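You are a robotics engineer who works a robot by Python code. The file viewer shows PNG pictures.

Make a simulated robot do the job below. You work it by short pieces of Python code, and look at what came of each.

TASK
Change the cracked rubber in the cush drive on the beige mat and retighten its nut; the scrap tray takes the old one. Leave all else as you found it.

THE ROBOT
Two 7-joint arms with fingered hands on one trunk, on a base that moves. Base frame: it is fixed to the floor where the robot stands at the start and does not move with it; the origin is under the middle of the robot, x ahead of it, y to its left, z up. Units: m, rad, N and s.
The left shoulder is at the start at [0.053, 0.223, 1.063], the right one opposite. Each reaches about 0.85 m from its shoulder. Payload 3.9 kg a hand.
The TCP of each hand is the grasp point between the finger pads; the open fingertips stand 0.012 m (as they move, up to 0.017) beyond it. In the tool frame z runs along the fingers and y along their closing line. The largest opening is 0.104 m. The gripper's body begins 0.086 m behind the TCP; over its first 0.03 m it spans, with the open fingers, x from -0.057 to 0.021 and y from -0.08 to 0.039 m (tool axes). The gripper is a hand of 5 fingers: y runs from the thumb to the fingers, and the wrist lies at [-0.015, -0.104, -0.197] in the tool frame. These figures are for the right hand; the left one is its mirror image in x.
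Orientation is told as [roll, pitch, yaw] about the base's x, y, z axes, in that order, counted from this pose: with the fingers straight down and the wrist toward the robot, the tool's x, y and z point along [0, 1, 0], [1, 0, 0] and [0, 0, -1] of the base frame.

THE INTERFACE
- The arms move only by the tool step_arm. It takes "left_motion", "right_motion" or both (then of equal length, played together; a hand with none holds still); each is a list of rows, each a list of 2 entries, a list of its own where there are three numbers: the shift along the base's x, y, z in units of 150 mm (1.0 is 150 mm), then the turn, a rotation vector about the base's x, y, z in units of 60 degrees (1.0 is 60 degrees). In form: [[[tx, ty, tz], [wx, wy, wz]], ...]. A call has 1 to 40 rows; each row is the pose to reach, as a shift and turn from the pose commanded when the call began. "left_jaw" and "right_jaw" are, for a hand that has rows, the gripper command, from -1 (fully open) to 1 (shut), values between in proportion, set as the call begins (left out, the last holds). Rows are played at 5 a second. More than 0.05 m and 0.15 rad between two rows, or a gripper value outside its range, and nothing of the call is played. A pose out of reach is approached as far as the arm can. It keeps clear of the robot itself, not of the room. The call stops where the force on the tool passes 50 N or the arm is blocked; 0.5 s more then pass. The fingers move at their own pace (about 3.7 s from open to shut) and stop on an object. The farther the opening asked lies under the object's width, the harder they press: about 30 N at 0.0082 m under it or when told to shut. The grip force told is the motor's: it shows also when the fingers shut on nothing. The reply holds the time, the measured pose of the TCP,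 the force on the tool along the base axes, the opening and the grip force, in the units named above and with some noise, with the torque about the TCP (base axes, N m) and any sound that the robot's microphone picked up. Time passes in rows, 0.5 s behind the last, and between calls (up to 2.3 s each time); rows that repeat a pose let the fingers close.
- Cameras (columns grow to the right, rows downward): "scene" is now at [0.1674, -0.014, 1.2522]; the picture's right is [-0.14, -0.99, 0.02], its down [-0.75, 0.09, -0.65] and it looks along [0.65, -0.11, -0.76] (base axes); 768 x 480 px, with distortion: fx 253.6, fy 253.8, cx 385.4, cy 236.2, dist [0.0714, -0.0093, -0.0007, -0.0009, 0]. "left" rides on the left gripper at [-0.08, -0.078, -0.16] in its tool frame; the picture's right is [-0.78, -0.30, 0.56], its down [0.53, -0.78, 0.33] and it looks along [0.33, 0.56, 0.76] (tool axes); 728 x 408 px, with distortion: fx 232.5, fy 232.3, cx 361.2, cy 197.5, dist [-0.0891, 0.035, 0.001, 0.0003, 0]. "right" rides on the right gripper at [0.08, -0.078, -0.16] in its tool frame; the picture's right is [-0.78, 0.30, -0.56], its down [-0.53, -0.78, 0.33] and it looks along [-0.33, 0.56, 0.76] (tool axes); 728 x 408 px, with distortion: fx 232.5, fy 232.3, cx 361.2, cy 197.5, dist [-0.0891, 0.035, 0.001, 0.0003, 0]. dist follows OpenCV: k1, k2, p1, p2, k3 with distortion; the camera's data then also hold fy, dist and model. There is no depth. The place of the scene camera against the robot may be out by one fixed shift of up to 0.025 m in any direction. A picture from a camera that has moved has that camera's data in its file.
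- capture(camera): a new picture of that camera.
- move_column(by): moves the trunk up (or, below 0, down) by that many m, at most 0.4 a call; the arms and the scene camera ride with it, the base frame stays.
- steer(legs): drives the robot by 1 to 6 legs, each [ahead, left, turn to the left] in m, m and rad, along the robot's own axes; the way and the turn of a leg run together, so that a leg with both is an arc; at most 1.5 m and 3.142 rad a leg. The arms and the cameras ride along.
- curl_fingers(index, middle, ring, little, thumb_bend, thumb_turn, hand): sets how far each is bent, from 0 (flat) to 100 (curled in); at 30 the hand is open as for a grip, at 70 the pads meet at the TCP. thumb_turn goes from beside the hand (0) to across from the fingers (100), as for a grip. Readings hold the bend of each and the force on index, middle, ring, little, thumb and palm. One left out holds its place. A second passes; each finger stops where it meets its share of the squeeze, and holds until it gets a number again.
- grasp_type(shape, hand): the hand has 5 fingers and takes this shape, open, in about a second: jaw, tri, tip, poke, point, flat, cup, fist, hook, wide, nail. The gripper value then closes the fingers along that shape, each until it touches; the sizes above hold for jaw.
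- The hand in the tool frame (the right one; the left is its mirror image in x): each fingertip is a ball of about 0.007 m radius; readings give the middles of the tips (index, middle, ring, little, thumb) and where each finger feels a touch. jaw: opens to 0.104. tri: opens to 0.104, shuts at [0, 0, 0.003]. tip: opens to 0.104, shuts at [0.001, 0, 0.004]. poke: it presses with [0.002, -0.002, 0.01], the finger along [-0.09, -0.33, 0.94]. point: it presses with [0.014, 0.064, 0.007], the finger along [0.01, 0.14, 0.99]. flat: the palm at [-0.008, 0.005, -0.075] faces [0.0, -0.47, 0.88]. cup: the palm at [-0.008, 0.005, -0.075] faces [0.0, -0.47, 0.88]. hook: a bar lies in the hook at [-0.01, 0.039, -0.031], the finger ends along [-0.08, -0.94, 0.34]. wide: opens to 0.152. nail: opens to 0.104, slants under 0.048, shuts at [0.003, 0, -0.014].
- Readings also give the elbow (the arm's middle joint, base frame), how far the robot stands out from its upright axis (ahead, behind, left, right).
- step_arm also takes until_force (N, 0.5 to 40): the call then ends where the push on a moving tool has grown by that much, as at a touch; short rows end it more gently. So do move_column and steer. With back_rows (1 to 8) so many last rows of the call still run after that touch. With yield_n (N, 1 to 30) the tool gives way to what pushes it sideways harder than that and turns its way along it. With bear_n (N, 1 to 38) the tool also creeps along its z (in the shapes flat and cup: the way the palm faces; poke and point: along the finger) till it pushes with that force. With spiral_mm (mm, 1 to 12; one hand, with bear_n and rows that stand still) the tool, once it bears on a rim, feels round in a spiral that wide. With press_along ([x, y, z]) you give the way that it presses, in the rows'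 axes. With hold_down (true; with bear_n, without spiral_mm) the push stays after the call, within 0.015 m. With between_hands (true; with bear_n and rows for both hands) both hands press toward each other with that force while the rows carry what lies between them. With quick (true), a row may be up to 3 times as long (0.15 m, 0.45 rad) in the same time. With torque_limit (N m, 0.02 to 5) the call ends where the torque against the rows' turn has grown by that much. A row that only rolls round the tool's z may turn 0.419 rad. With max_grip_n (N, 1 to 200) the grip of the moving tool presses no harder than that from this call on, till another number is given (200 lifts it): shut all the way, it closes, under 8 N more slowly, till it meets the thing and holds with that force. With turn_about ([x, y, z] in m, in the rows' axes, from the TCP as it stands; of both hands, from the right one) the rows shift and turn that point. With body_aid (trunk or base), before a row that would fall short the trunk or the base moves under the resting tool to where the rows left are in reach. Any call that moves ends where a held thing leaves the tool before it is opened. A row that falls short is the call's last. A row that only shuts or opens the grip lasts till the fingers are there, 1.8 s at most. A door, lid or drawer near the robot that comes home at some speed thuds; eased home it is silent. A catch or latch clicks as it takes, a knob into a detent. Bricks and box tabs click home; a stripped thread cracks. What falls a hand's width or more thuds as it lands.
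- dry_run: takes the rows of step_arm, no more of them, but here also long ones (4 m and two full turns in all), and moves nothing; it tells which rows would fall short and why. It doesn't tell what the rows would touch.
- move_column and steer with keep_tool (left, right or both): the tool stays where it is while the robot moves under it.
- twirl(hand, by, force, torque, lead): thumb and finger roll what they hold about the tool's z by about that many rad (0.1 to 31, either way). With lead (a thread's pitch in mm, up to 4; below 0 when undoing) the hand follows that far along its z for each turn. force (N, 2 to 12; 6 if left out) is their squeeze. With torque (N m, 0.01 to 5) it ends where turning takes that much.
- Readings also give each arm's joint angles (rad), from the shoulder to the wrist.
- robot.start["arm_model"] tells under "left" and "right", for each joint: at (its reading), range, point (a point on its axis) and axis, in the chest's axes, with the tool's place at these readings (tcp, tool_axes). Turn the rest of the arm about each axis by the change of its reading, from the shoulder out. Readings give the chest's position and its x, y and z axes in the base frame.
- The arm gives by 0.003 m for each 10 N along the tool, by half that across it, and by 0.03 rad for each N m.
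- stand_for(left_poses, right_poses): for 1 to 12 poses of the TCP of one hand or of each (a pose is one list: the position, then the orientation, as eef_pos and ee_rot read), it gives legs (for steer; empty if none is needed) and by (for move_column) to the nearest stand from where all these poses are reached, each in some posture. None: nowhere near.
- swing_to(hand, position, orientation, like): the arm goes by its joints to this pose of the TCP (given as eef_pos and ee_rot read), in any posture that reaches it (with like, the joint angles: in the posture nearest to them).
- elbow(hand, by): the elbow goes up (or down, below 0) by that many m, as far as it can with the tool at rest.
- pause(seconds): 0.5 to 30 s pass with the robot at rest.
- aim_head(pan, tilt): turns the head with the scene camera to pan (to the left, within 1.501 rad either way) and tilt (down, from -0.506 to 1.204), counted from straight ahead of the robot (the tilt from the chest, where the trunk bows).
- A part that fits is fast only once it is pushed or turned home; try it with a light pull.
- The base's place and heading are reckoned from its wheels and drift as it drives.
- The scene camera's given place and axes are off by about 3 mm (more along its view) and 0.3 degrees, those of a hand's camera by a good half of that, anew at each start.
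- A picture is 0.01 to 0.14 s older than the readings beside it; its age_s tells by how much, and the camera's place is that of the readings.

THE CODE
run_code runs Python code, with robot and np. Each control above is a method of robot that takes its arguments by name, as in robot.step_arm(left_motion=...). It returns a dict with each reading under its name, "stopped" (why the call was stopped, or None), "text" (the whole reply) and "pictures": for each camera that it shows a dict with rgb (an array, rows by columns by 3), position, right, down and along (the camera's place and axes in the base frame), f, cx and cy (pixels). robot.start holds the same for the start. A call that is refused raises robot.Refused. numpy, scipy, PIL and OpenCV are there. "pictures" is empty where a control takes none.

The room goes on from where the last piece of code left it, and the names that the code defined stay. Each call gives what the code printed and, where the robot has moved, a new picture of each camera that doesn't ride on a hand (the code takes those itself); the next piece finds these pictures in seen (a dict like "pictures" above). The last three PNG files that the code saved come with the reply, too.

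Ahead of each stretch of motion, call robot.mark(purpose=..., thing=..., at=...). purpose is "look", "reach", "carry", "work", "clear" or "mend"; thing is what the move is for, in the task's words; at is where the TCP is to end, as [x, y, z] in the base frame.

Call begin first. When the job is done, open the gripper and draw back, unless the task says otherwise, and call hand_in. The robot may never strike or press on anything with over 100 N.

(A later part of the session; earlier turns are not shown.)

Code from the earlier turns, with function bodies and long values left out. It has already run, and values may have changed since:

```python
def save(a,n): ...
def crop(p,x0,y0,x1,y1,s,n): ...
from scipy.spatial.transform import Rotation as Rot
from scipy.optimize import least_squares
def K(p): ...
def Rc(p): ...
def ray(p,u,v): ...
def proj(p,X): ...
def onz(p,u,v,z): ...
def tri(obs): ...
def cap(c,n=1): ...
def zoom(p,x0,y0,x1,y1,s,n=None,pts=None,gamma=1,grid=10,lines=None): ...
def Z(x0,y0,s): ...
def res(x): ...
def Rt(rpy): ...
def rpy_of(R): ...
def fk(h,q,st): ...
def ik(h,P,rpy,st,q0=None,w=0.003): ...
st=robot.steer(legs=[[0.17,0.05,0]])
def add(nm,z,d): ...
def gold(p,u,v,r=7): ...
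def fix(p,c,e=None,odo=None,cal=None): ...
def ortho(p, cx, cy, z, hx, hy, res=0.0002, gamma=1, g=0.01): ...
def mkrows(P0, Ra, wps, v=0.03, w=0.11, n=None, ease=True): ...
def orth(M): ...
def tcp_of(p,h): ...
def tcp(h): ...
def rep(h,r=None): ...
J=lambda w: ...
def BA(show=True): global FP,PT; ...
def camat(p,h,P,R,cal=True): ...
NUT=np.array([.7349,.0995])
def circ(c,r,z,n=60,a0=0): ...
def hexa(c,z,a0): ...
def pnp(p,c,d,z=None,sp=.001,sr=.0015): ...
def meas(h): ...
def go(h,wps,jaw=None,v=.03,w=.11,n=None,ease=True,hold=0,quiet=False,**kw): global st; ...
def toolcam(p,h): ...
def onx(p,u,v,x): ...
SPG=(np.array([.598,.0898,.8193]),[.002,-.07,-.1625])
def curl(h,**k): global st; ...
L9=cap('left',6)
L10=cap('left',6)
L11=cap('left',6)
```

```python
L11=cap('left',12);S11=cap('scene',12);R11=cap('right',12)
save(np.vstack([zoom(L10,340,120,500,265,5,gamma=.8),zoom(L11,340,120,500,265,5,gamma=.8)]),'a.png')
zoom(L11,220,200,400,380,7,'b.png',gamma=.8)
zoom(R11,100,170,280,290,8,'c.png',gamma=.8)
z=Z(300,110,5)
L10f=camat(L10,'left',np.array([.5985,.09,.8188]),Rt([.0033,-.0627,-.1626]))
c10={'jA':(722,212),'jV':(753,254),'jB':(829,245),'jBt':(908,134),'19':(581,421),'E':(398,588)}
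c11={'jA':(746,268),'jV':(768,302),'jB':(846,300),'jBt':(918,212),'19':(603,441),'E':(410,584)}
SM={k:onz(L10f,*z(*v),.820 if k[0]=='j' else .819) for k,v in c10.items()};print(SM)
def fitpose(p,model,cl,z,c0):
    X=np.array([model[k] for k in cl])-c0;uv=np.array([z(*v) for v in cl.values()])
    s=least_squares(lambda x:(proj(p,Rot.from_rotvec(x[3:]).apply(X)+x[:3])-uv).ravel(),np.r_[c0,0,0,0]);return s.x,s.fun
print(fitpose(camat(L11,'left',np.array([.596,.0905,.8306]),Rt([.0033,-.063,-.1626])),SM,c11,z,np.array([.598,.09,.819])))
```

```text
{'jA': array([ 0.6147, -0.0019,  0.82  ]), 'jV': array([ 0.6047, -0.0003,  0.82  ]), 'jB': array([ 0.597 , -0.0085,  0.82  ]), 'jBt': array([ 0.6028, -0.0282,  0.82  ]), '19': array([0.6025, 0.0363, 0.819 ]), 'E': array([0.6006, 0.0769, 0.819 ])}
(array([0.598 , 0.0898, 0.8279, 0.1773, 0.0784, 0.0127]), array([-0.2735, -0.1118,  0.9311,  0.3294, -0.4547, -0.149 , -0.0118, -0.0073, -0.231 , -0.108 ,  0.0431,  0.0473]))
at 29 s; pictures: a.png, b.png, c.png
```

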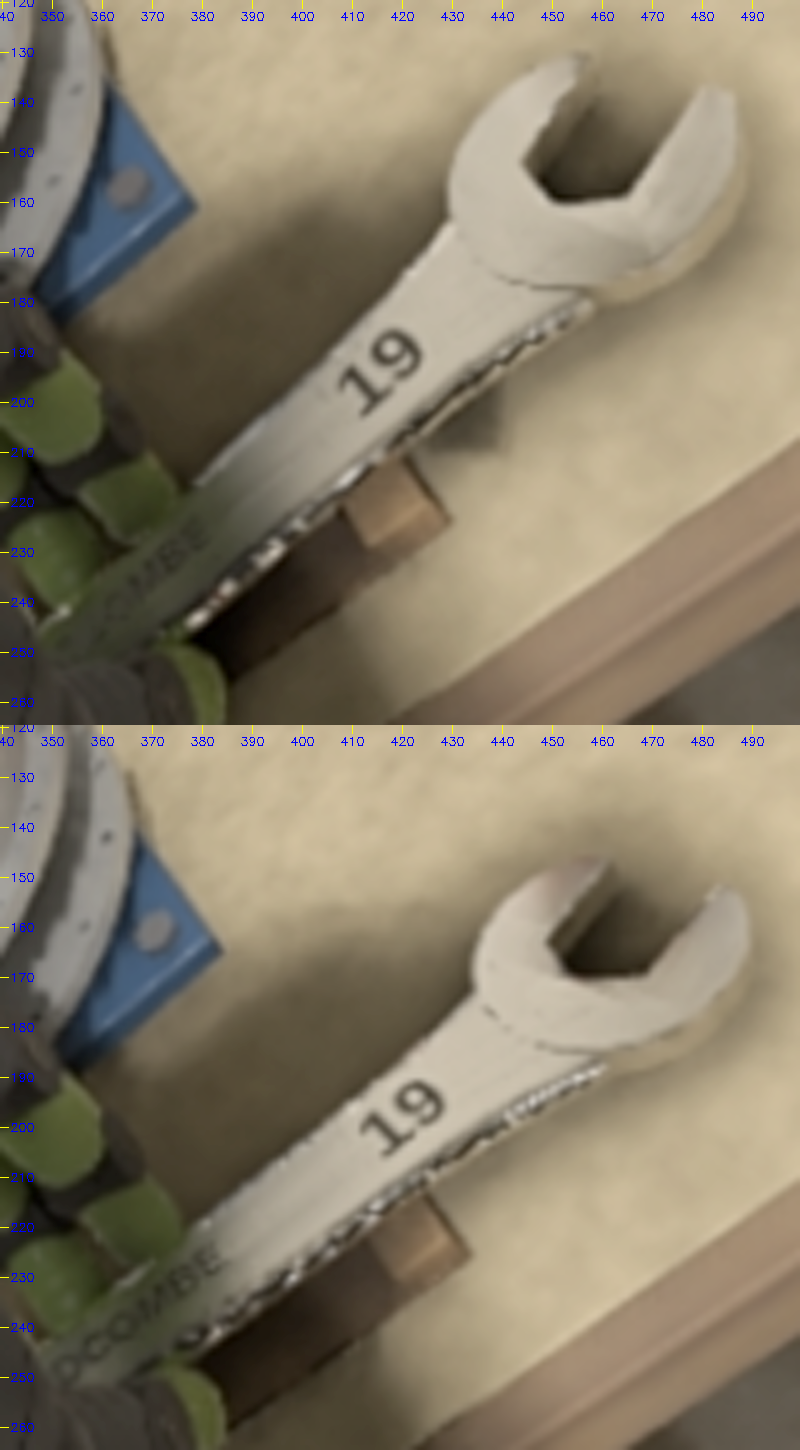

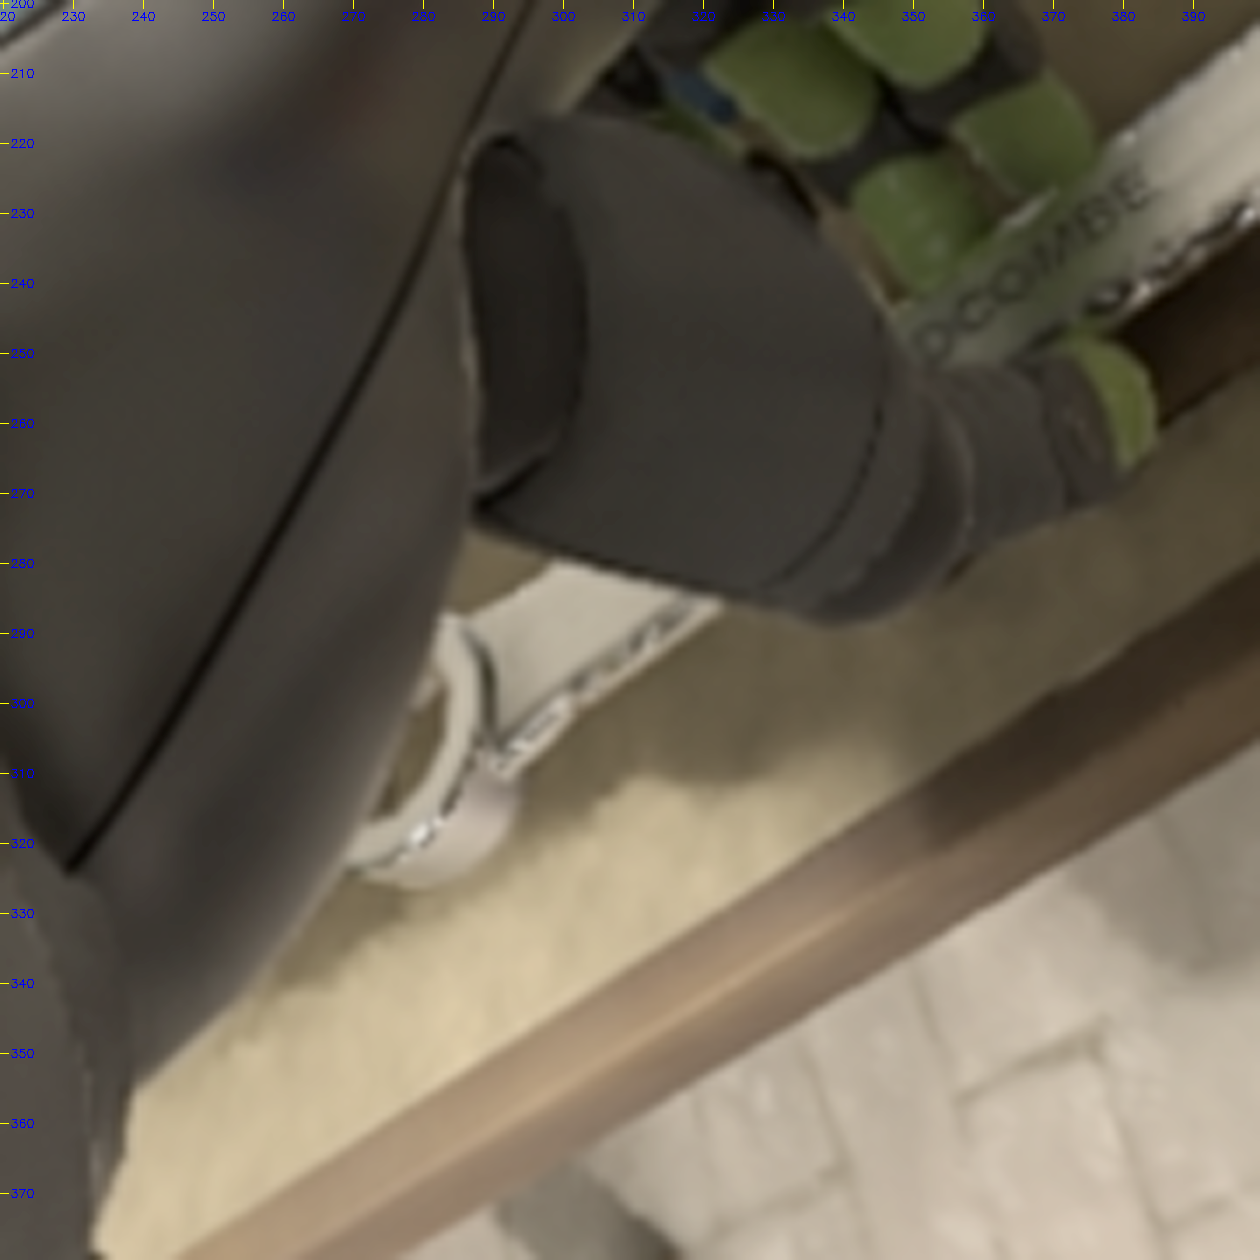

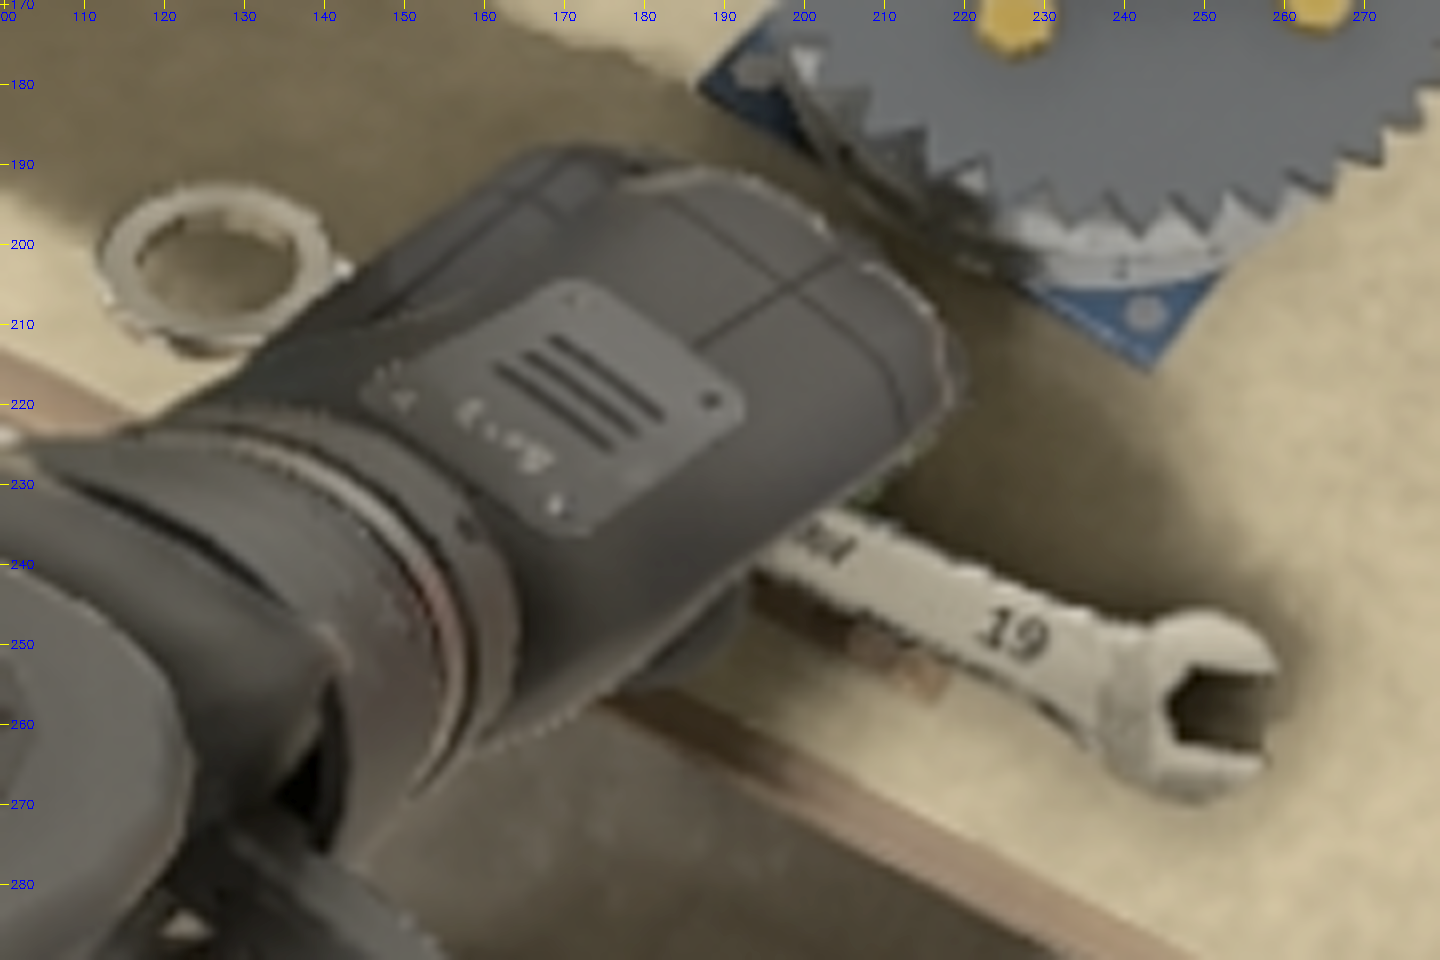

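```python
robot.mark(purpose='mend',thing='spanner',at=[.596,.079,.8193])
go('left',[([.596,.0898,.8195],SPG[1])],n=3,quiet=True)
curl('left',index=60,middle=62,ring=63,thumb_bend=60)
SPG=(np.array([.596,.079,.8192]),SPG[1])
go('left',[SPG],n=2)
L12=cap('left',6)
save(ortho(fix(L12,'L'),.6,.06,.820,.04,.09,.00013,gamma=.7),'b.png')
```

```text
t 30.9 STOP None
  left tcp [0.5959 0.0916 0.8188] [ 0.003  -0.0637 -0.1632] read [0.596, 0.09, 0.8204] [0.004, -0.062, -0.162] cmd [0.596  0.0898 0.8195] [ 0.002  -0.07   -0.1625]
  F [0.2, 0.0, -0.1] M [0.0, -0.03, -0.02] w 0.0265 g 0.0 ff [0.0, 0.0, 0.0, 0.0, 0.0, 0.1]
   left_mean force [0.0, 0.05, -0.56]
   right_mean force [0.04, 0.21, 0.01]
  tips [[-0.0064, 0.0196, 0.0039], [0.0108, 0.0167, 0.0035], [0.0279, 0.0162, 0.0001], [0.0434, 0.024, -0.0122], [0.0023, -0.021, 0.0024]] [60.0, 62.0, 63.0, 58.0, 61.0, 100.0]
t 31.8 STOP None
  left tcp [0.5961 0.0792 0.8208] [-0.0015 -0.0692 -0.1622] read [0.5973, 0.079, 0.819] [0.0, -0.067, -0.16] cmd [0.596  0.079  0.8192] [ 0.002  -0.07   -0.1625]
  F [0.1, 0.3, -0.6] M [0.02, -0.02, 0.01] w 0.026 g 0.1 ff [0.1, 0.1, 0.1, 0.0, 0.0, 0.1]
   left joints allow a turn about the tool's z of [4.363, -1.396]
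at 32 s; pictures: scene, b.png
```

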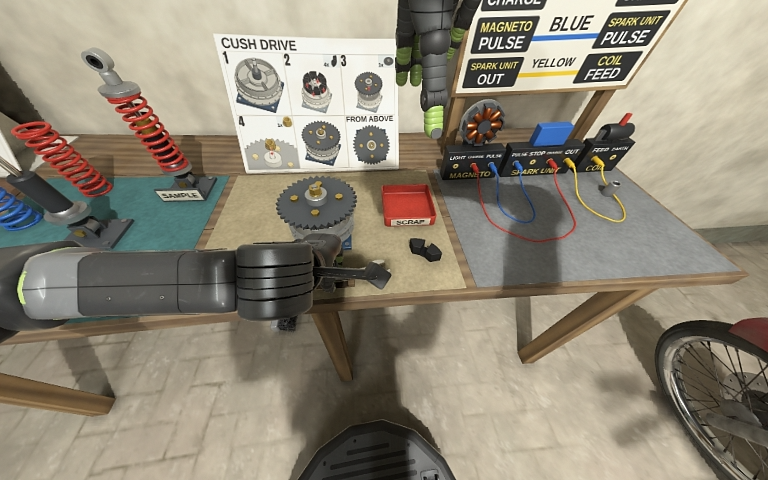

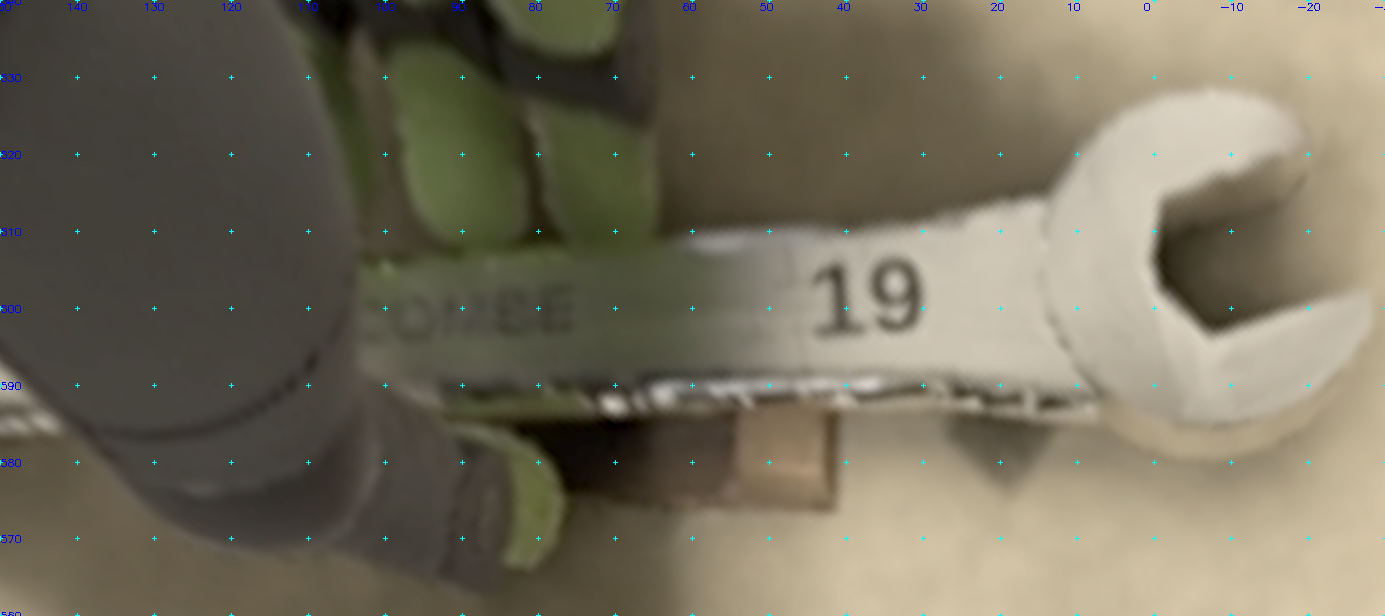

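```python
curl('left',index=65.5,middle=67.7,ring=69.7,little=77,thumb_bend=67.3)
L13=cap('left',6)
t=st.get('left_touch')
if t and t[4] and t[0] and t[0][1]-t[4][1]>.018:
    robot.mark(purpose='carry',thing='spanner to the nut',at=[.716,.19,.924])
    go('left',[([.594,.079,.833],SPG[1])],n=4,hold=2);print(st['left_fingertips'])
L14=cap('left',6)
save(np.vstack([zoom(L13,260,120,500,265,5,gamma=.8),zoom(L14,260,120,500,265,5,gamma=.8)]),'a.png')
```

```text
t 33.0 STOP None
  left tcp [0.5959 0.0791 0.8209] [-0.0005 -0.068  -0.1628] read [0.5971, 0.0789, 0.8192] [0.0, -0.067, -0.16] cmd [0.596  0.079  0.8192] [ 0.002  -0.07   -0.1625]
  F [-0.2, -0.4, -0.2] M [0.04, 0.01, -0.06] w 0.0191 g 5.3 ff [2.0, 1.8, 1.3, 0.0, 5.3, 0.0]
   left_mean force [-0.34, -0.01, 0.47]
   left_touch [[-0.0069, 0.0136, 0.0042], [0.0109, 0.0105, 0.005], [0.0265, 0.0072, 0.0005], None, [0.0019, -0.0083, 0.0031]]
   right_mean force [0.11, -0.24, 0.14]
  tips [[-0.0063, 0.0185, 0.0053], [0.0124, 0.0151, 0.005], [0.0273, 0.0117, -0.0005], [0.0418, 0.0101, -0.0141], [0.0017, -0.0149, 0.0043]] [60.0, 62.0, 66.0, 70.0, 67.0, 100.0]
t 34.3 STOP None
  left tcp [0.5947 0.0795 0.832 ] [-0.0017 -0.0663 -0.1621] read [0.5939, 0.0778, 0.8311] [-0.001, -0.067, -0.161] cmd [0.594 0.079 0.833] [ 0.002  -0.07   -0.1625]
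  F [-0.6, 0.4, -2.5] M [-0.03, 0.03, 0.01] w 0.0193 g 4.8 ff [2.3, 1.9, 0.8, 0.0, 5.0, 0.1]
   left_mean force [0.26, -0.13, -1.88]
   left_touch [[-0.0068, 0.0152, 0.0053], [0.0111, 0.0108, 0.0041], [0.0264, 0.0069, 0.0027], None, [0.0016, -0.0087, 0.003]]
   right_mean force [0.51, -0.16, -0.06]
   left joints allow a turn about the tool's z of [4.363, -1.396]
[[-0.0058, 0.0199, 0.0047], [0.0123, 0.0159, 0.0067], [0.0272, 0.0123, -0.0005], [0.0423, 0.0085, -0.0147], [0.0017, -0.0149, 0.0043]]
at 34 s; pictures: scene, a.png
```

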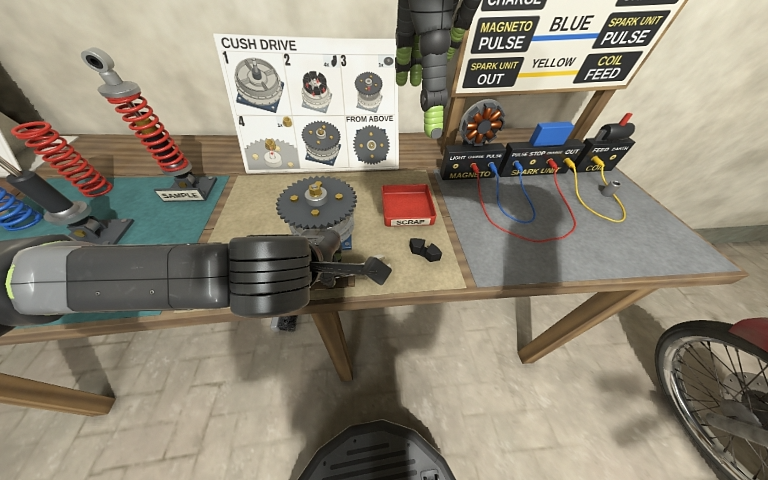

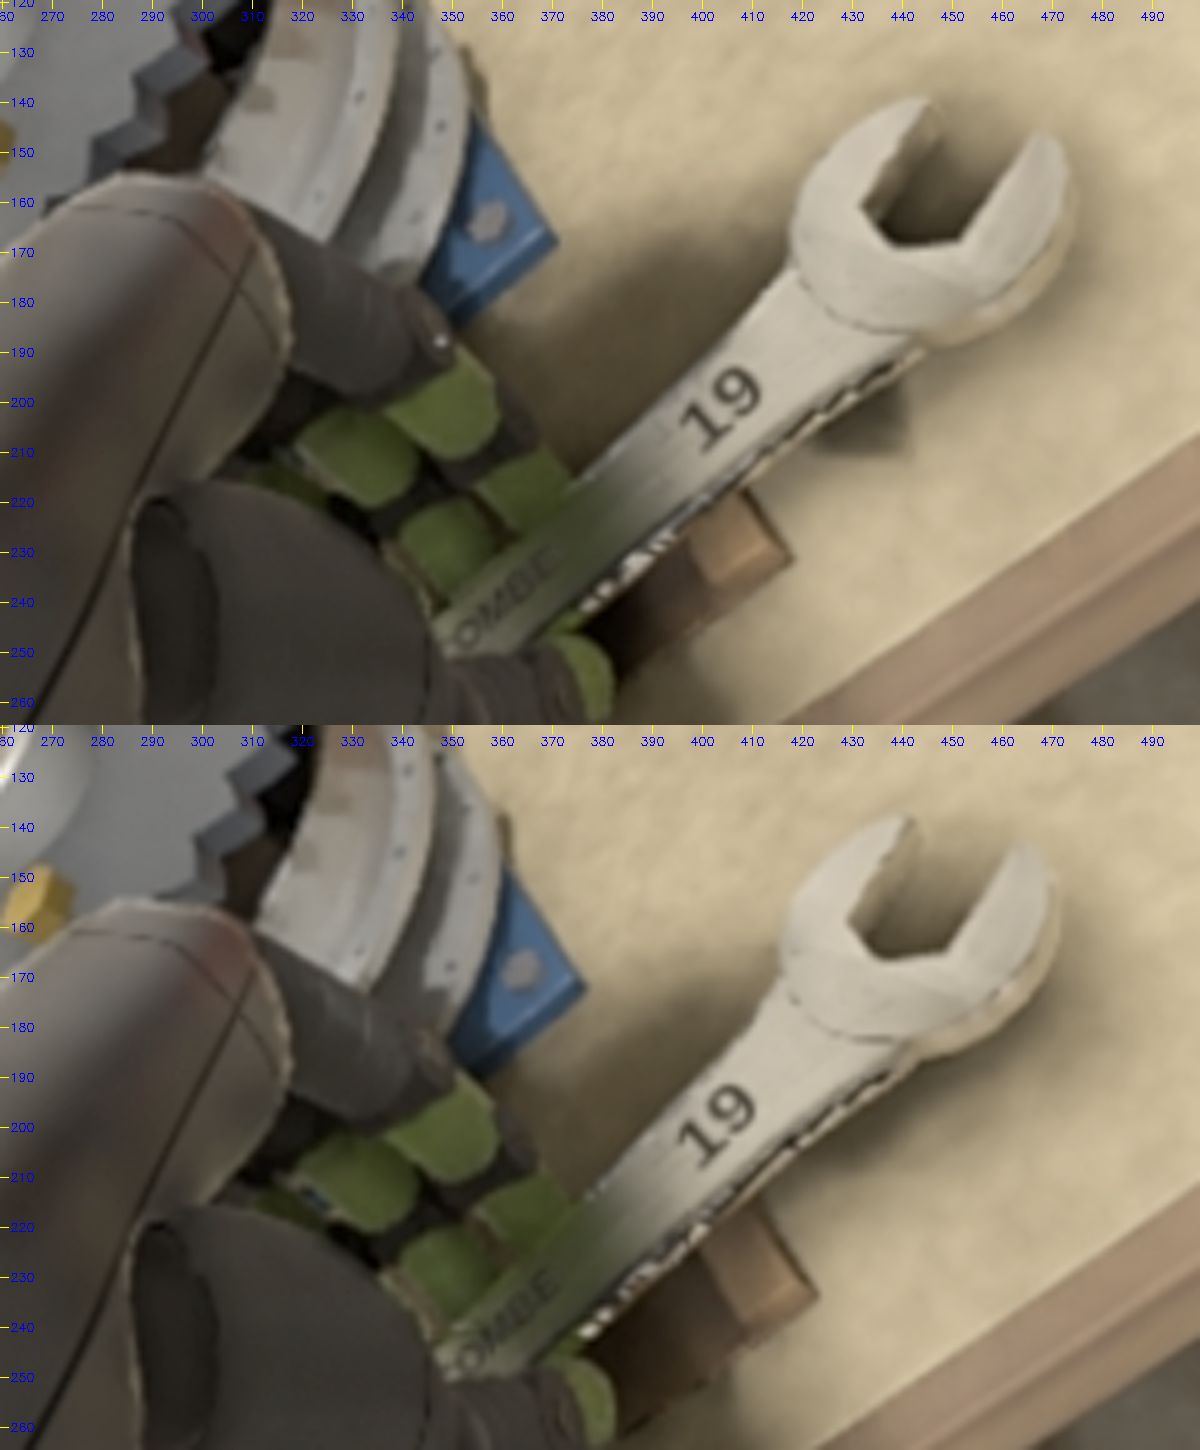

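```python
go('left',[([.591,.083,.855],SPG[1])],n=4);print(st['left_fingertips'],st.get('left_touch'))
L15=cap('left',6)
save(np.vstack([zoom(L14,350,125,490,255,6,gamma=.8),zoom(L15,350,125,490,255,6,gamma=.8)]),'a.png')
```

```text
t 35.4 STOP None
  left tcp [0.5931 0.0838 0.8555] [-0.0004 -0.0684 -0.162 ] read [0.5913, 0.083, 0.8544] [-0.001, -0.067, -0.161] cmd [0.591 0.083 0.855] [ 0.002  -0.07   -0.1625]
  F [-0.4, -0.5, -1.2] M [0.0, 0.03, -0.01] w 0.0193 g 4.9 ff [2.3, 1.8, 0.8, 0.0, 5.1, 0.1]
   left_touch [[-0.0076, 0.0155, 0.0056], [0.0105, 0.0097, 0.0047], [0.0261, 0.0076, 0.002], None, [0.0027, -0.0076, 0.0031]]
   left joints allow a turn about the tool's z of [4.363, -1.396]
[[-0.0058, 0.0199, 0.0047], [0.0123, 0.0159, 0.0067], [0.0272, 0.0123, -0.0005], [0.0423, 0.0085, -0.0147], [0.0017, -0.0149, 0.0043]] [[-0.0076, 0.0155, 0.0056], [0.0105, 0.0097, 0.0047], [0.0261, 0.0076, 0.002], None, [0.0027, -0.0076, 0.0031]]
at 35 s; pictures: scene, a.png
```

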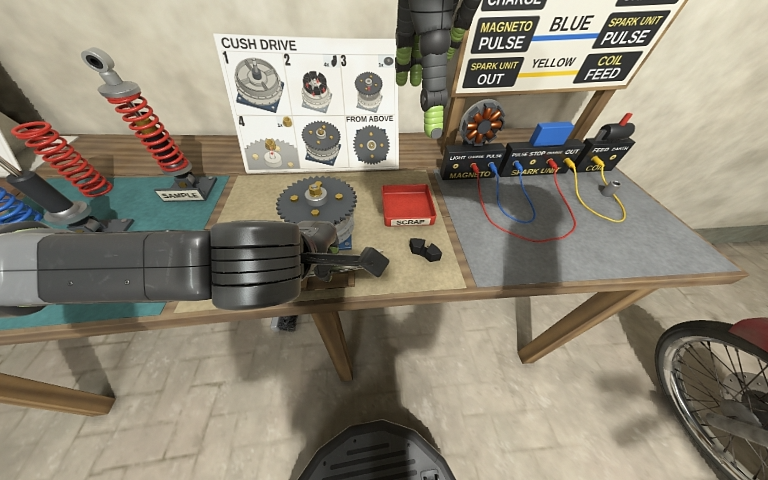

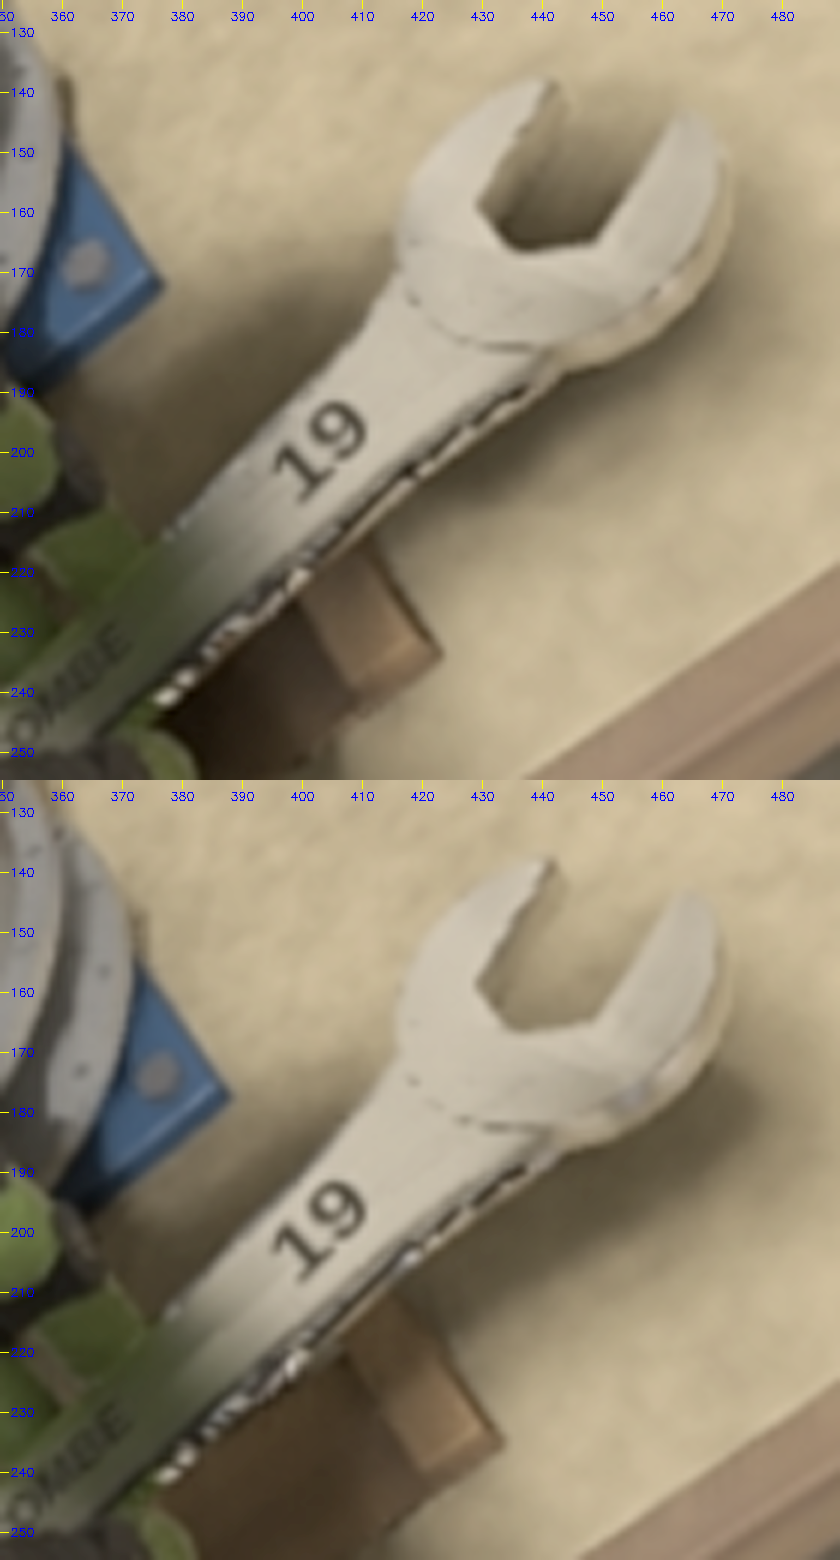

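```python
L15=cap('left',12);R15=cap('right',8);S15=cap('scene',8)
save(np.hstack([zoom(L13,385,130,480,215,8,gamma=1.2),zoom(L14,385,130,480,215,8,gamma=1.2)]),'a.png')
save(np.hstack([zoom(L13,255,255,350,340,8,gamma=1),zoom(L14,255,255,350,340,8,gamma=1)]),'b.png')
zoom(R15,90,160,280,290,8,'c.png',gamma=.8)
```

```text
at 35 s; pictures: a.png, b.png, c.png
```

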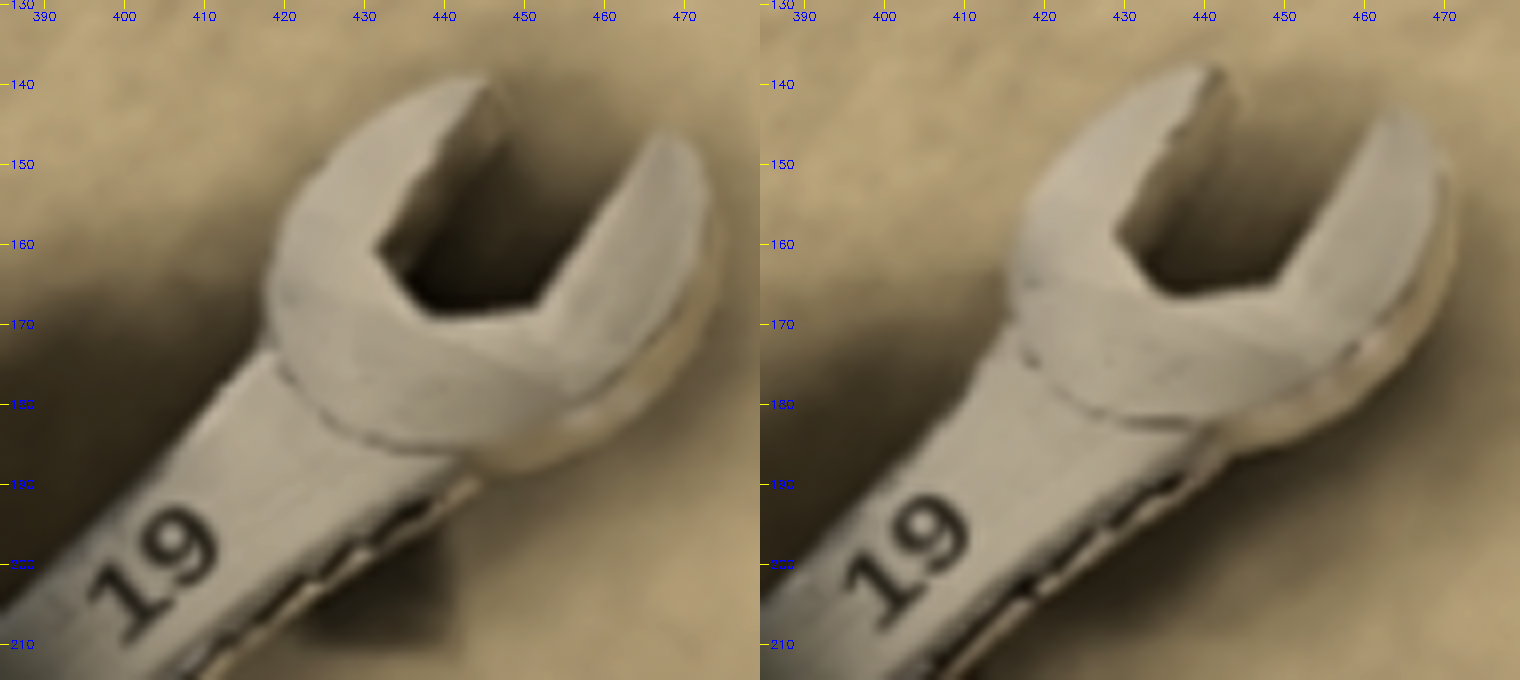

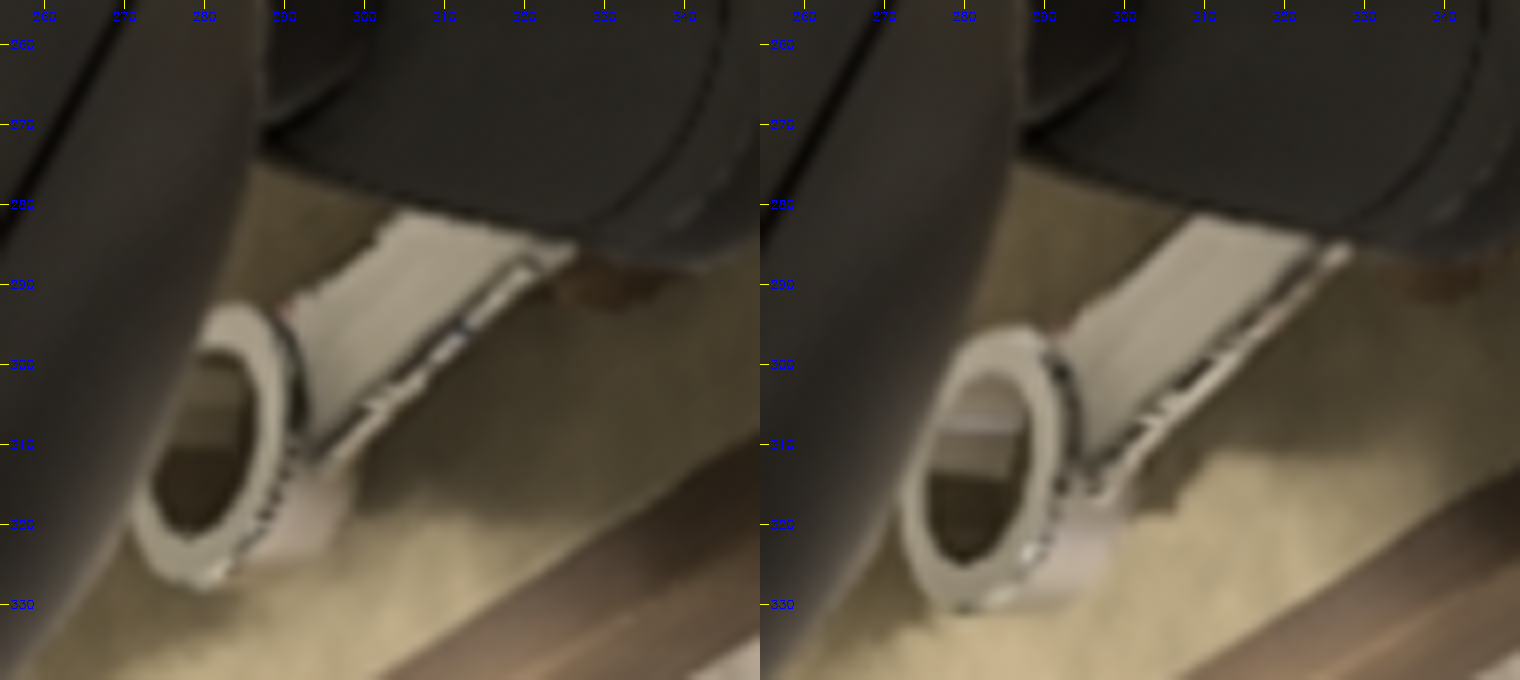

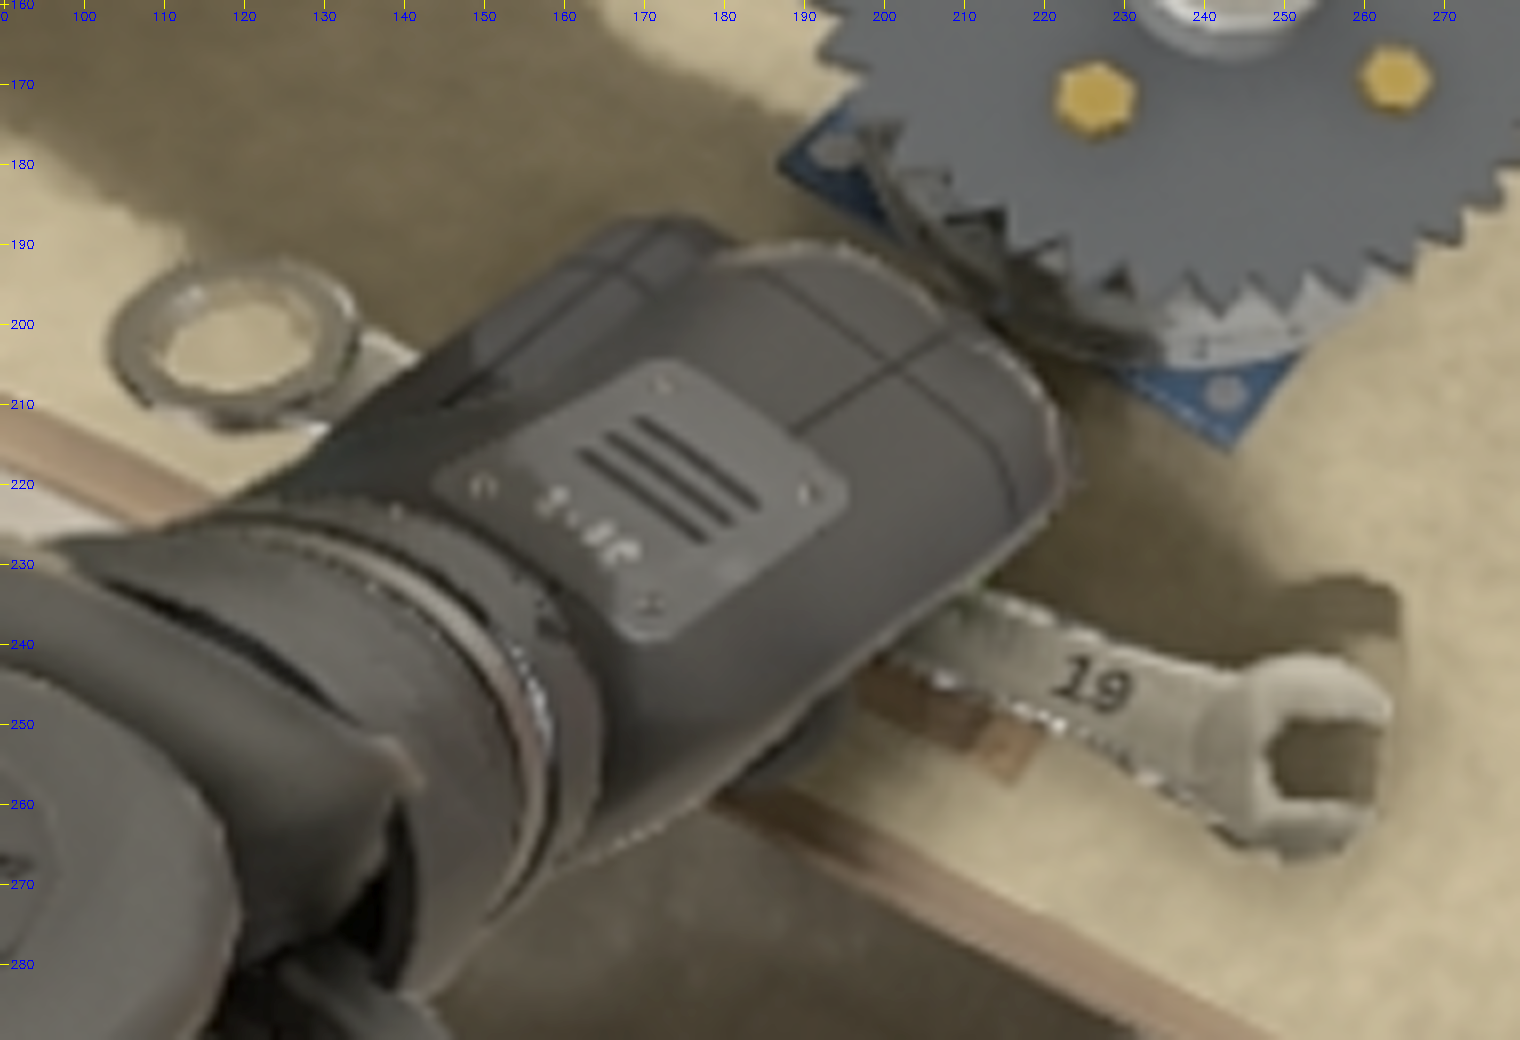

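```python
Pg,Rg=np.array([.5965,.079,.8196]),Rt([-.0005,-.0675,-.1615])
L13f=camat(L13,'left',Pg,Rg)
za,zb=Z(385,130,8),Z(255,255,8)
c13={'jA':za(374,248),'jV':za(428,320),'jB':za(537,308),'jBt':za(654,130),'jAt':za(486,82),'9':za(178,543),'1':za(131,615),'rh':zb(201,442),'rn':zb(190,534),'rf':zb(213,349)}
c14={'jA':za(1114-760,234),'jV':za(1164-760,297),'jB':za(1274-760,285),'jBt':za(1383-760,107),'jAt':za(1212-760,68),'9':za(932-760,530),'1':za(886-760,602),'rh':zb(979-760,467),'rn':zb(965-760,564),'rf':zb(993-760,371)}
SM={k:onz(L13f,*v,{'j':.8205,'r':.823}.get(k[0],.8195)) for k,v in c13.items()};print(SM)
c0=np.array([.598,.079,.817])
x,e=fitpose(L13f,SM,c14,lambda u,v:(u,v),c0);print(x,e)
ST={k:Rg.T@(Rot.from_rotvec(x[3:]).apply(v-c0)+x[:3]-Pg) for k,v in SM.items()}
P,R=meas('left');Rf=dict(FP['R1']);Rf['rgb']=R15['rgb']
zoom(Rf,90,160,280,290,8,'c.png',gamma=.8,pts=[P+R@v for v in ST.values()]+[PT['bF'],PT['bR'],PT['sR']])
print(np.linalg.norm(SM['jA']-SM['jB']),np.linalg.norm(SM['rh']-SM['jV']))
```

```text
{'jA': array([ 0.6152, -0.0014,  0.8205]), 'jV': array([ 0.6041, -0.    ,  0.8205]), 'jB': array([ 0.597 , -0.0079,  0.8205]), 'jBt': array([ 0.6038, -0.0274,  0.8205]), 'jAt': array([ 0.6218, -0.021 ,  0.8205]), '9': array([0.6039, 0.0328, 0.8195]), '1': array([0.6008, 0.0411, 0.8195]), 'rh': array([0.5959, 0.1942, 0.823 ]), 'rn': array([0.5868, 0.1987, 0.823 ]), 'rf': array([0.6053, 0.1893, 0.823 ])}
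[ 0.5988  0.0786  0.816  -0.0057  0.027   0.0386] [-0.199  -0.0073  0.4071  0.3776 -0.0958 -0.2906 -0.2217 -0.0774  0.5467  0.2    -0.3374 -0.1612 -0.1123 -0.1275 -0.0356  0.115   0.4458 -0.3981 -0.3987
  0.4121]
0.019291606868682924 0.19441716026657477
at 35 s; pictures: c.png
```

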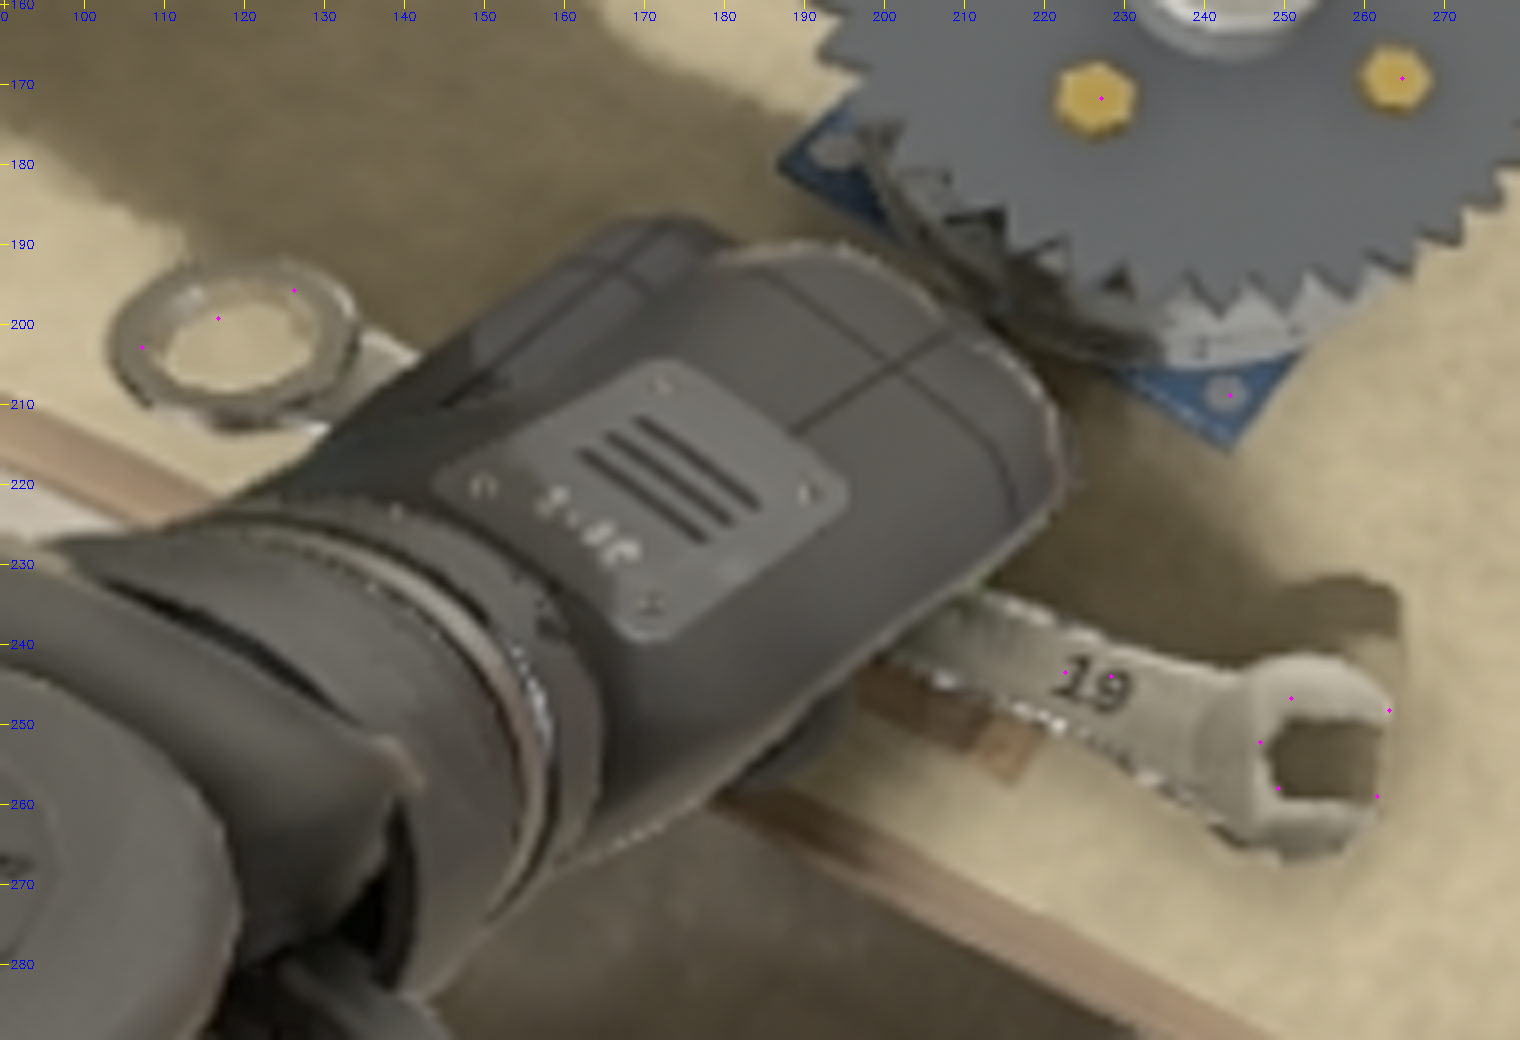

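```python
d=(ST['jAt']-ST['jA']+ST['jBt']-ST['jB']);d/=np.linalg.norm(d);JD=d
JC=(ST['jA']+ST['jB'])/2+.0055*d+[0,0,.0035];print(JC,JD)
RW=[.0,-.107,-.076];print(Rt(RW)@JD,np.degrees(np.arctan2(*(Rt(RW)@JD)[[1,0]])))
u=np.array([np.cos(np.radians(-64)),np.sin(np.radians(-64)),0]);N3=np.r_[NUT,.9205]
Pin=N3-Rt(RW)@JC;print(Pin)
go('left',[([.592,.10,.90],[0,-.08,-.14]),([.615,.15,.93],[0,-.09,-.115]),([.66,.20,.935],[0,-.1,-.09]),(Pin-.033*u,RW)],v=.02,hold=2)
L16=cap('left',8);R16=cap('right',8);S16=cap('scene',8)
zoom(L16,360,60,540,220,8,'a.png')
zoom(R16,150,90,300,200,10,'b.png')
zoom(S16,270,160,365,230,14,'c.png')
```

```text
[-0.085   0.0297  0.0054] [-0.8626  0.5044  0.0384]
[ 0.4387 -0.8985  0.0157] -63.97554221541104
[0.7113 0.1866 0.9227]
t 39.2 STOP None
  left tcp [0.6975 0.2168 0.9221] [ 0.0002 -0.1075 -0.0742] read [0.6974, 0.2169, 0.9207] [0.001, -0.108, -0.072] cmd [0.6968 0.2162 0.9227] [ 0.    -0.107 -0.076]
  F [-0.5, 0.3, -1.0] M [-0.01, 0.01, 0.0] w 0.0193 g 4.8 ff [2.2, 1.8, 0.9, 0.1, 5.2, 0.0]
   left_mean force [0.0, -0.07, -1.57]
   left_touch [[-0.0069, 0.014, 0.0049], [0.0112, 0.0102, 0.005], [0.0258, 0.007, 0.0018], None, [0.0017, -0.0078, 0.0034]]
   right_mean force [-0.17, -0.08, -0.17]
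   left joints allow a turn about the tool's z of [3.665, -2.094]
at 39 s; pictures: scene, a.png, b.png, c.png
```

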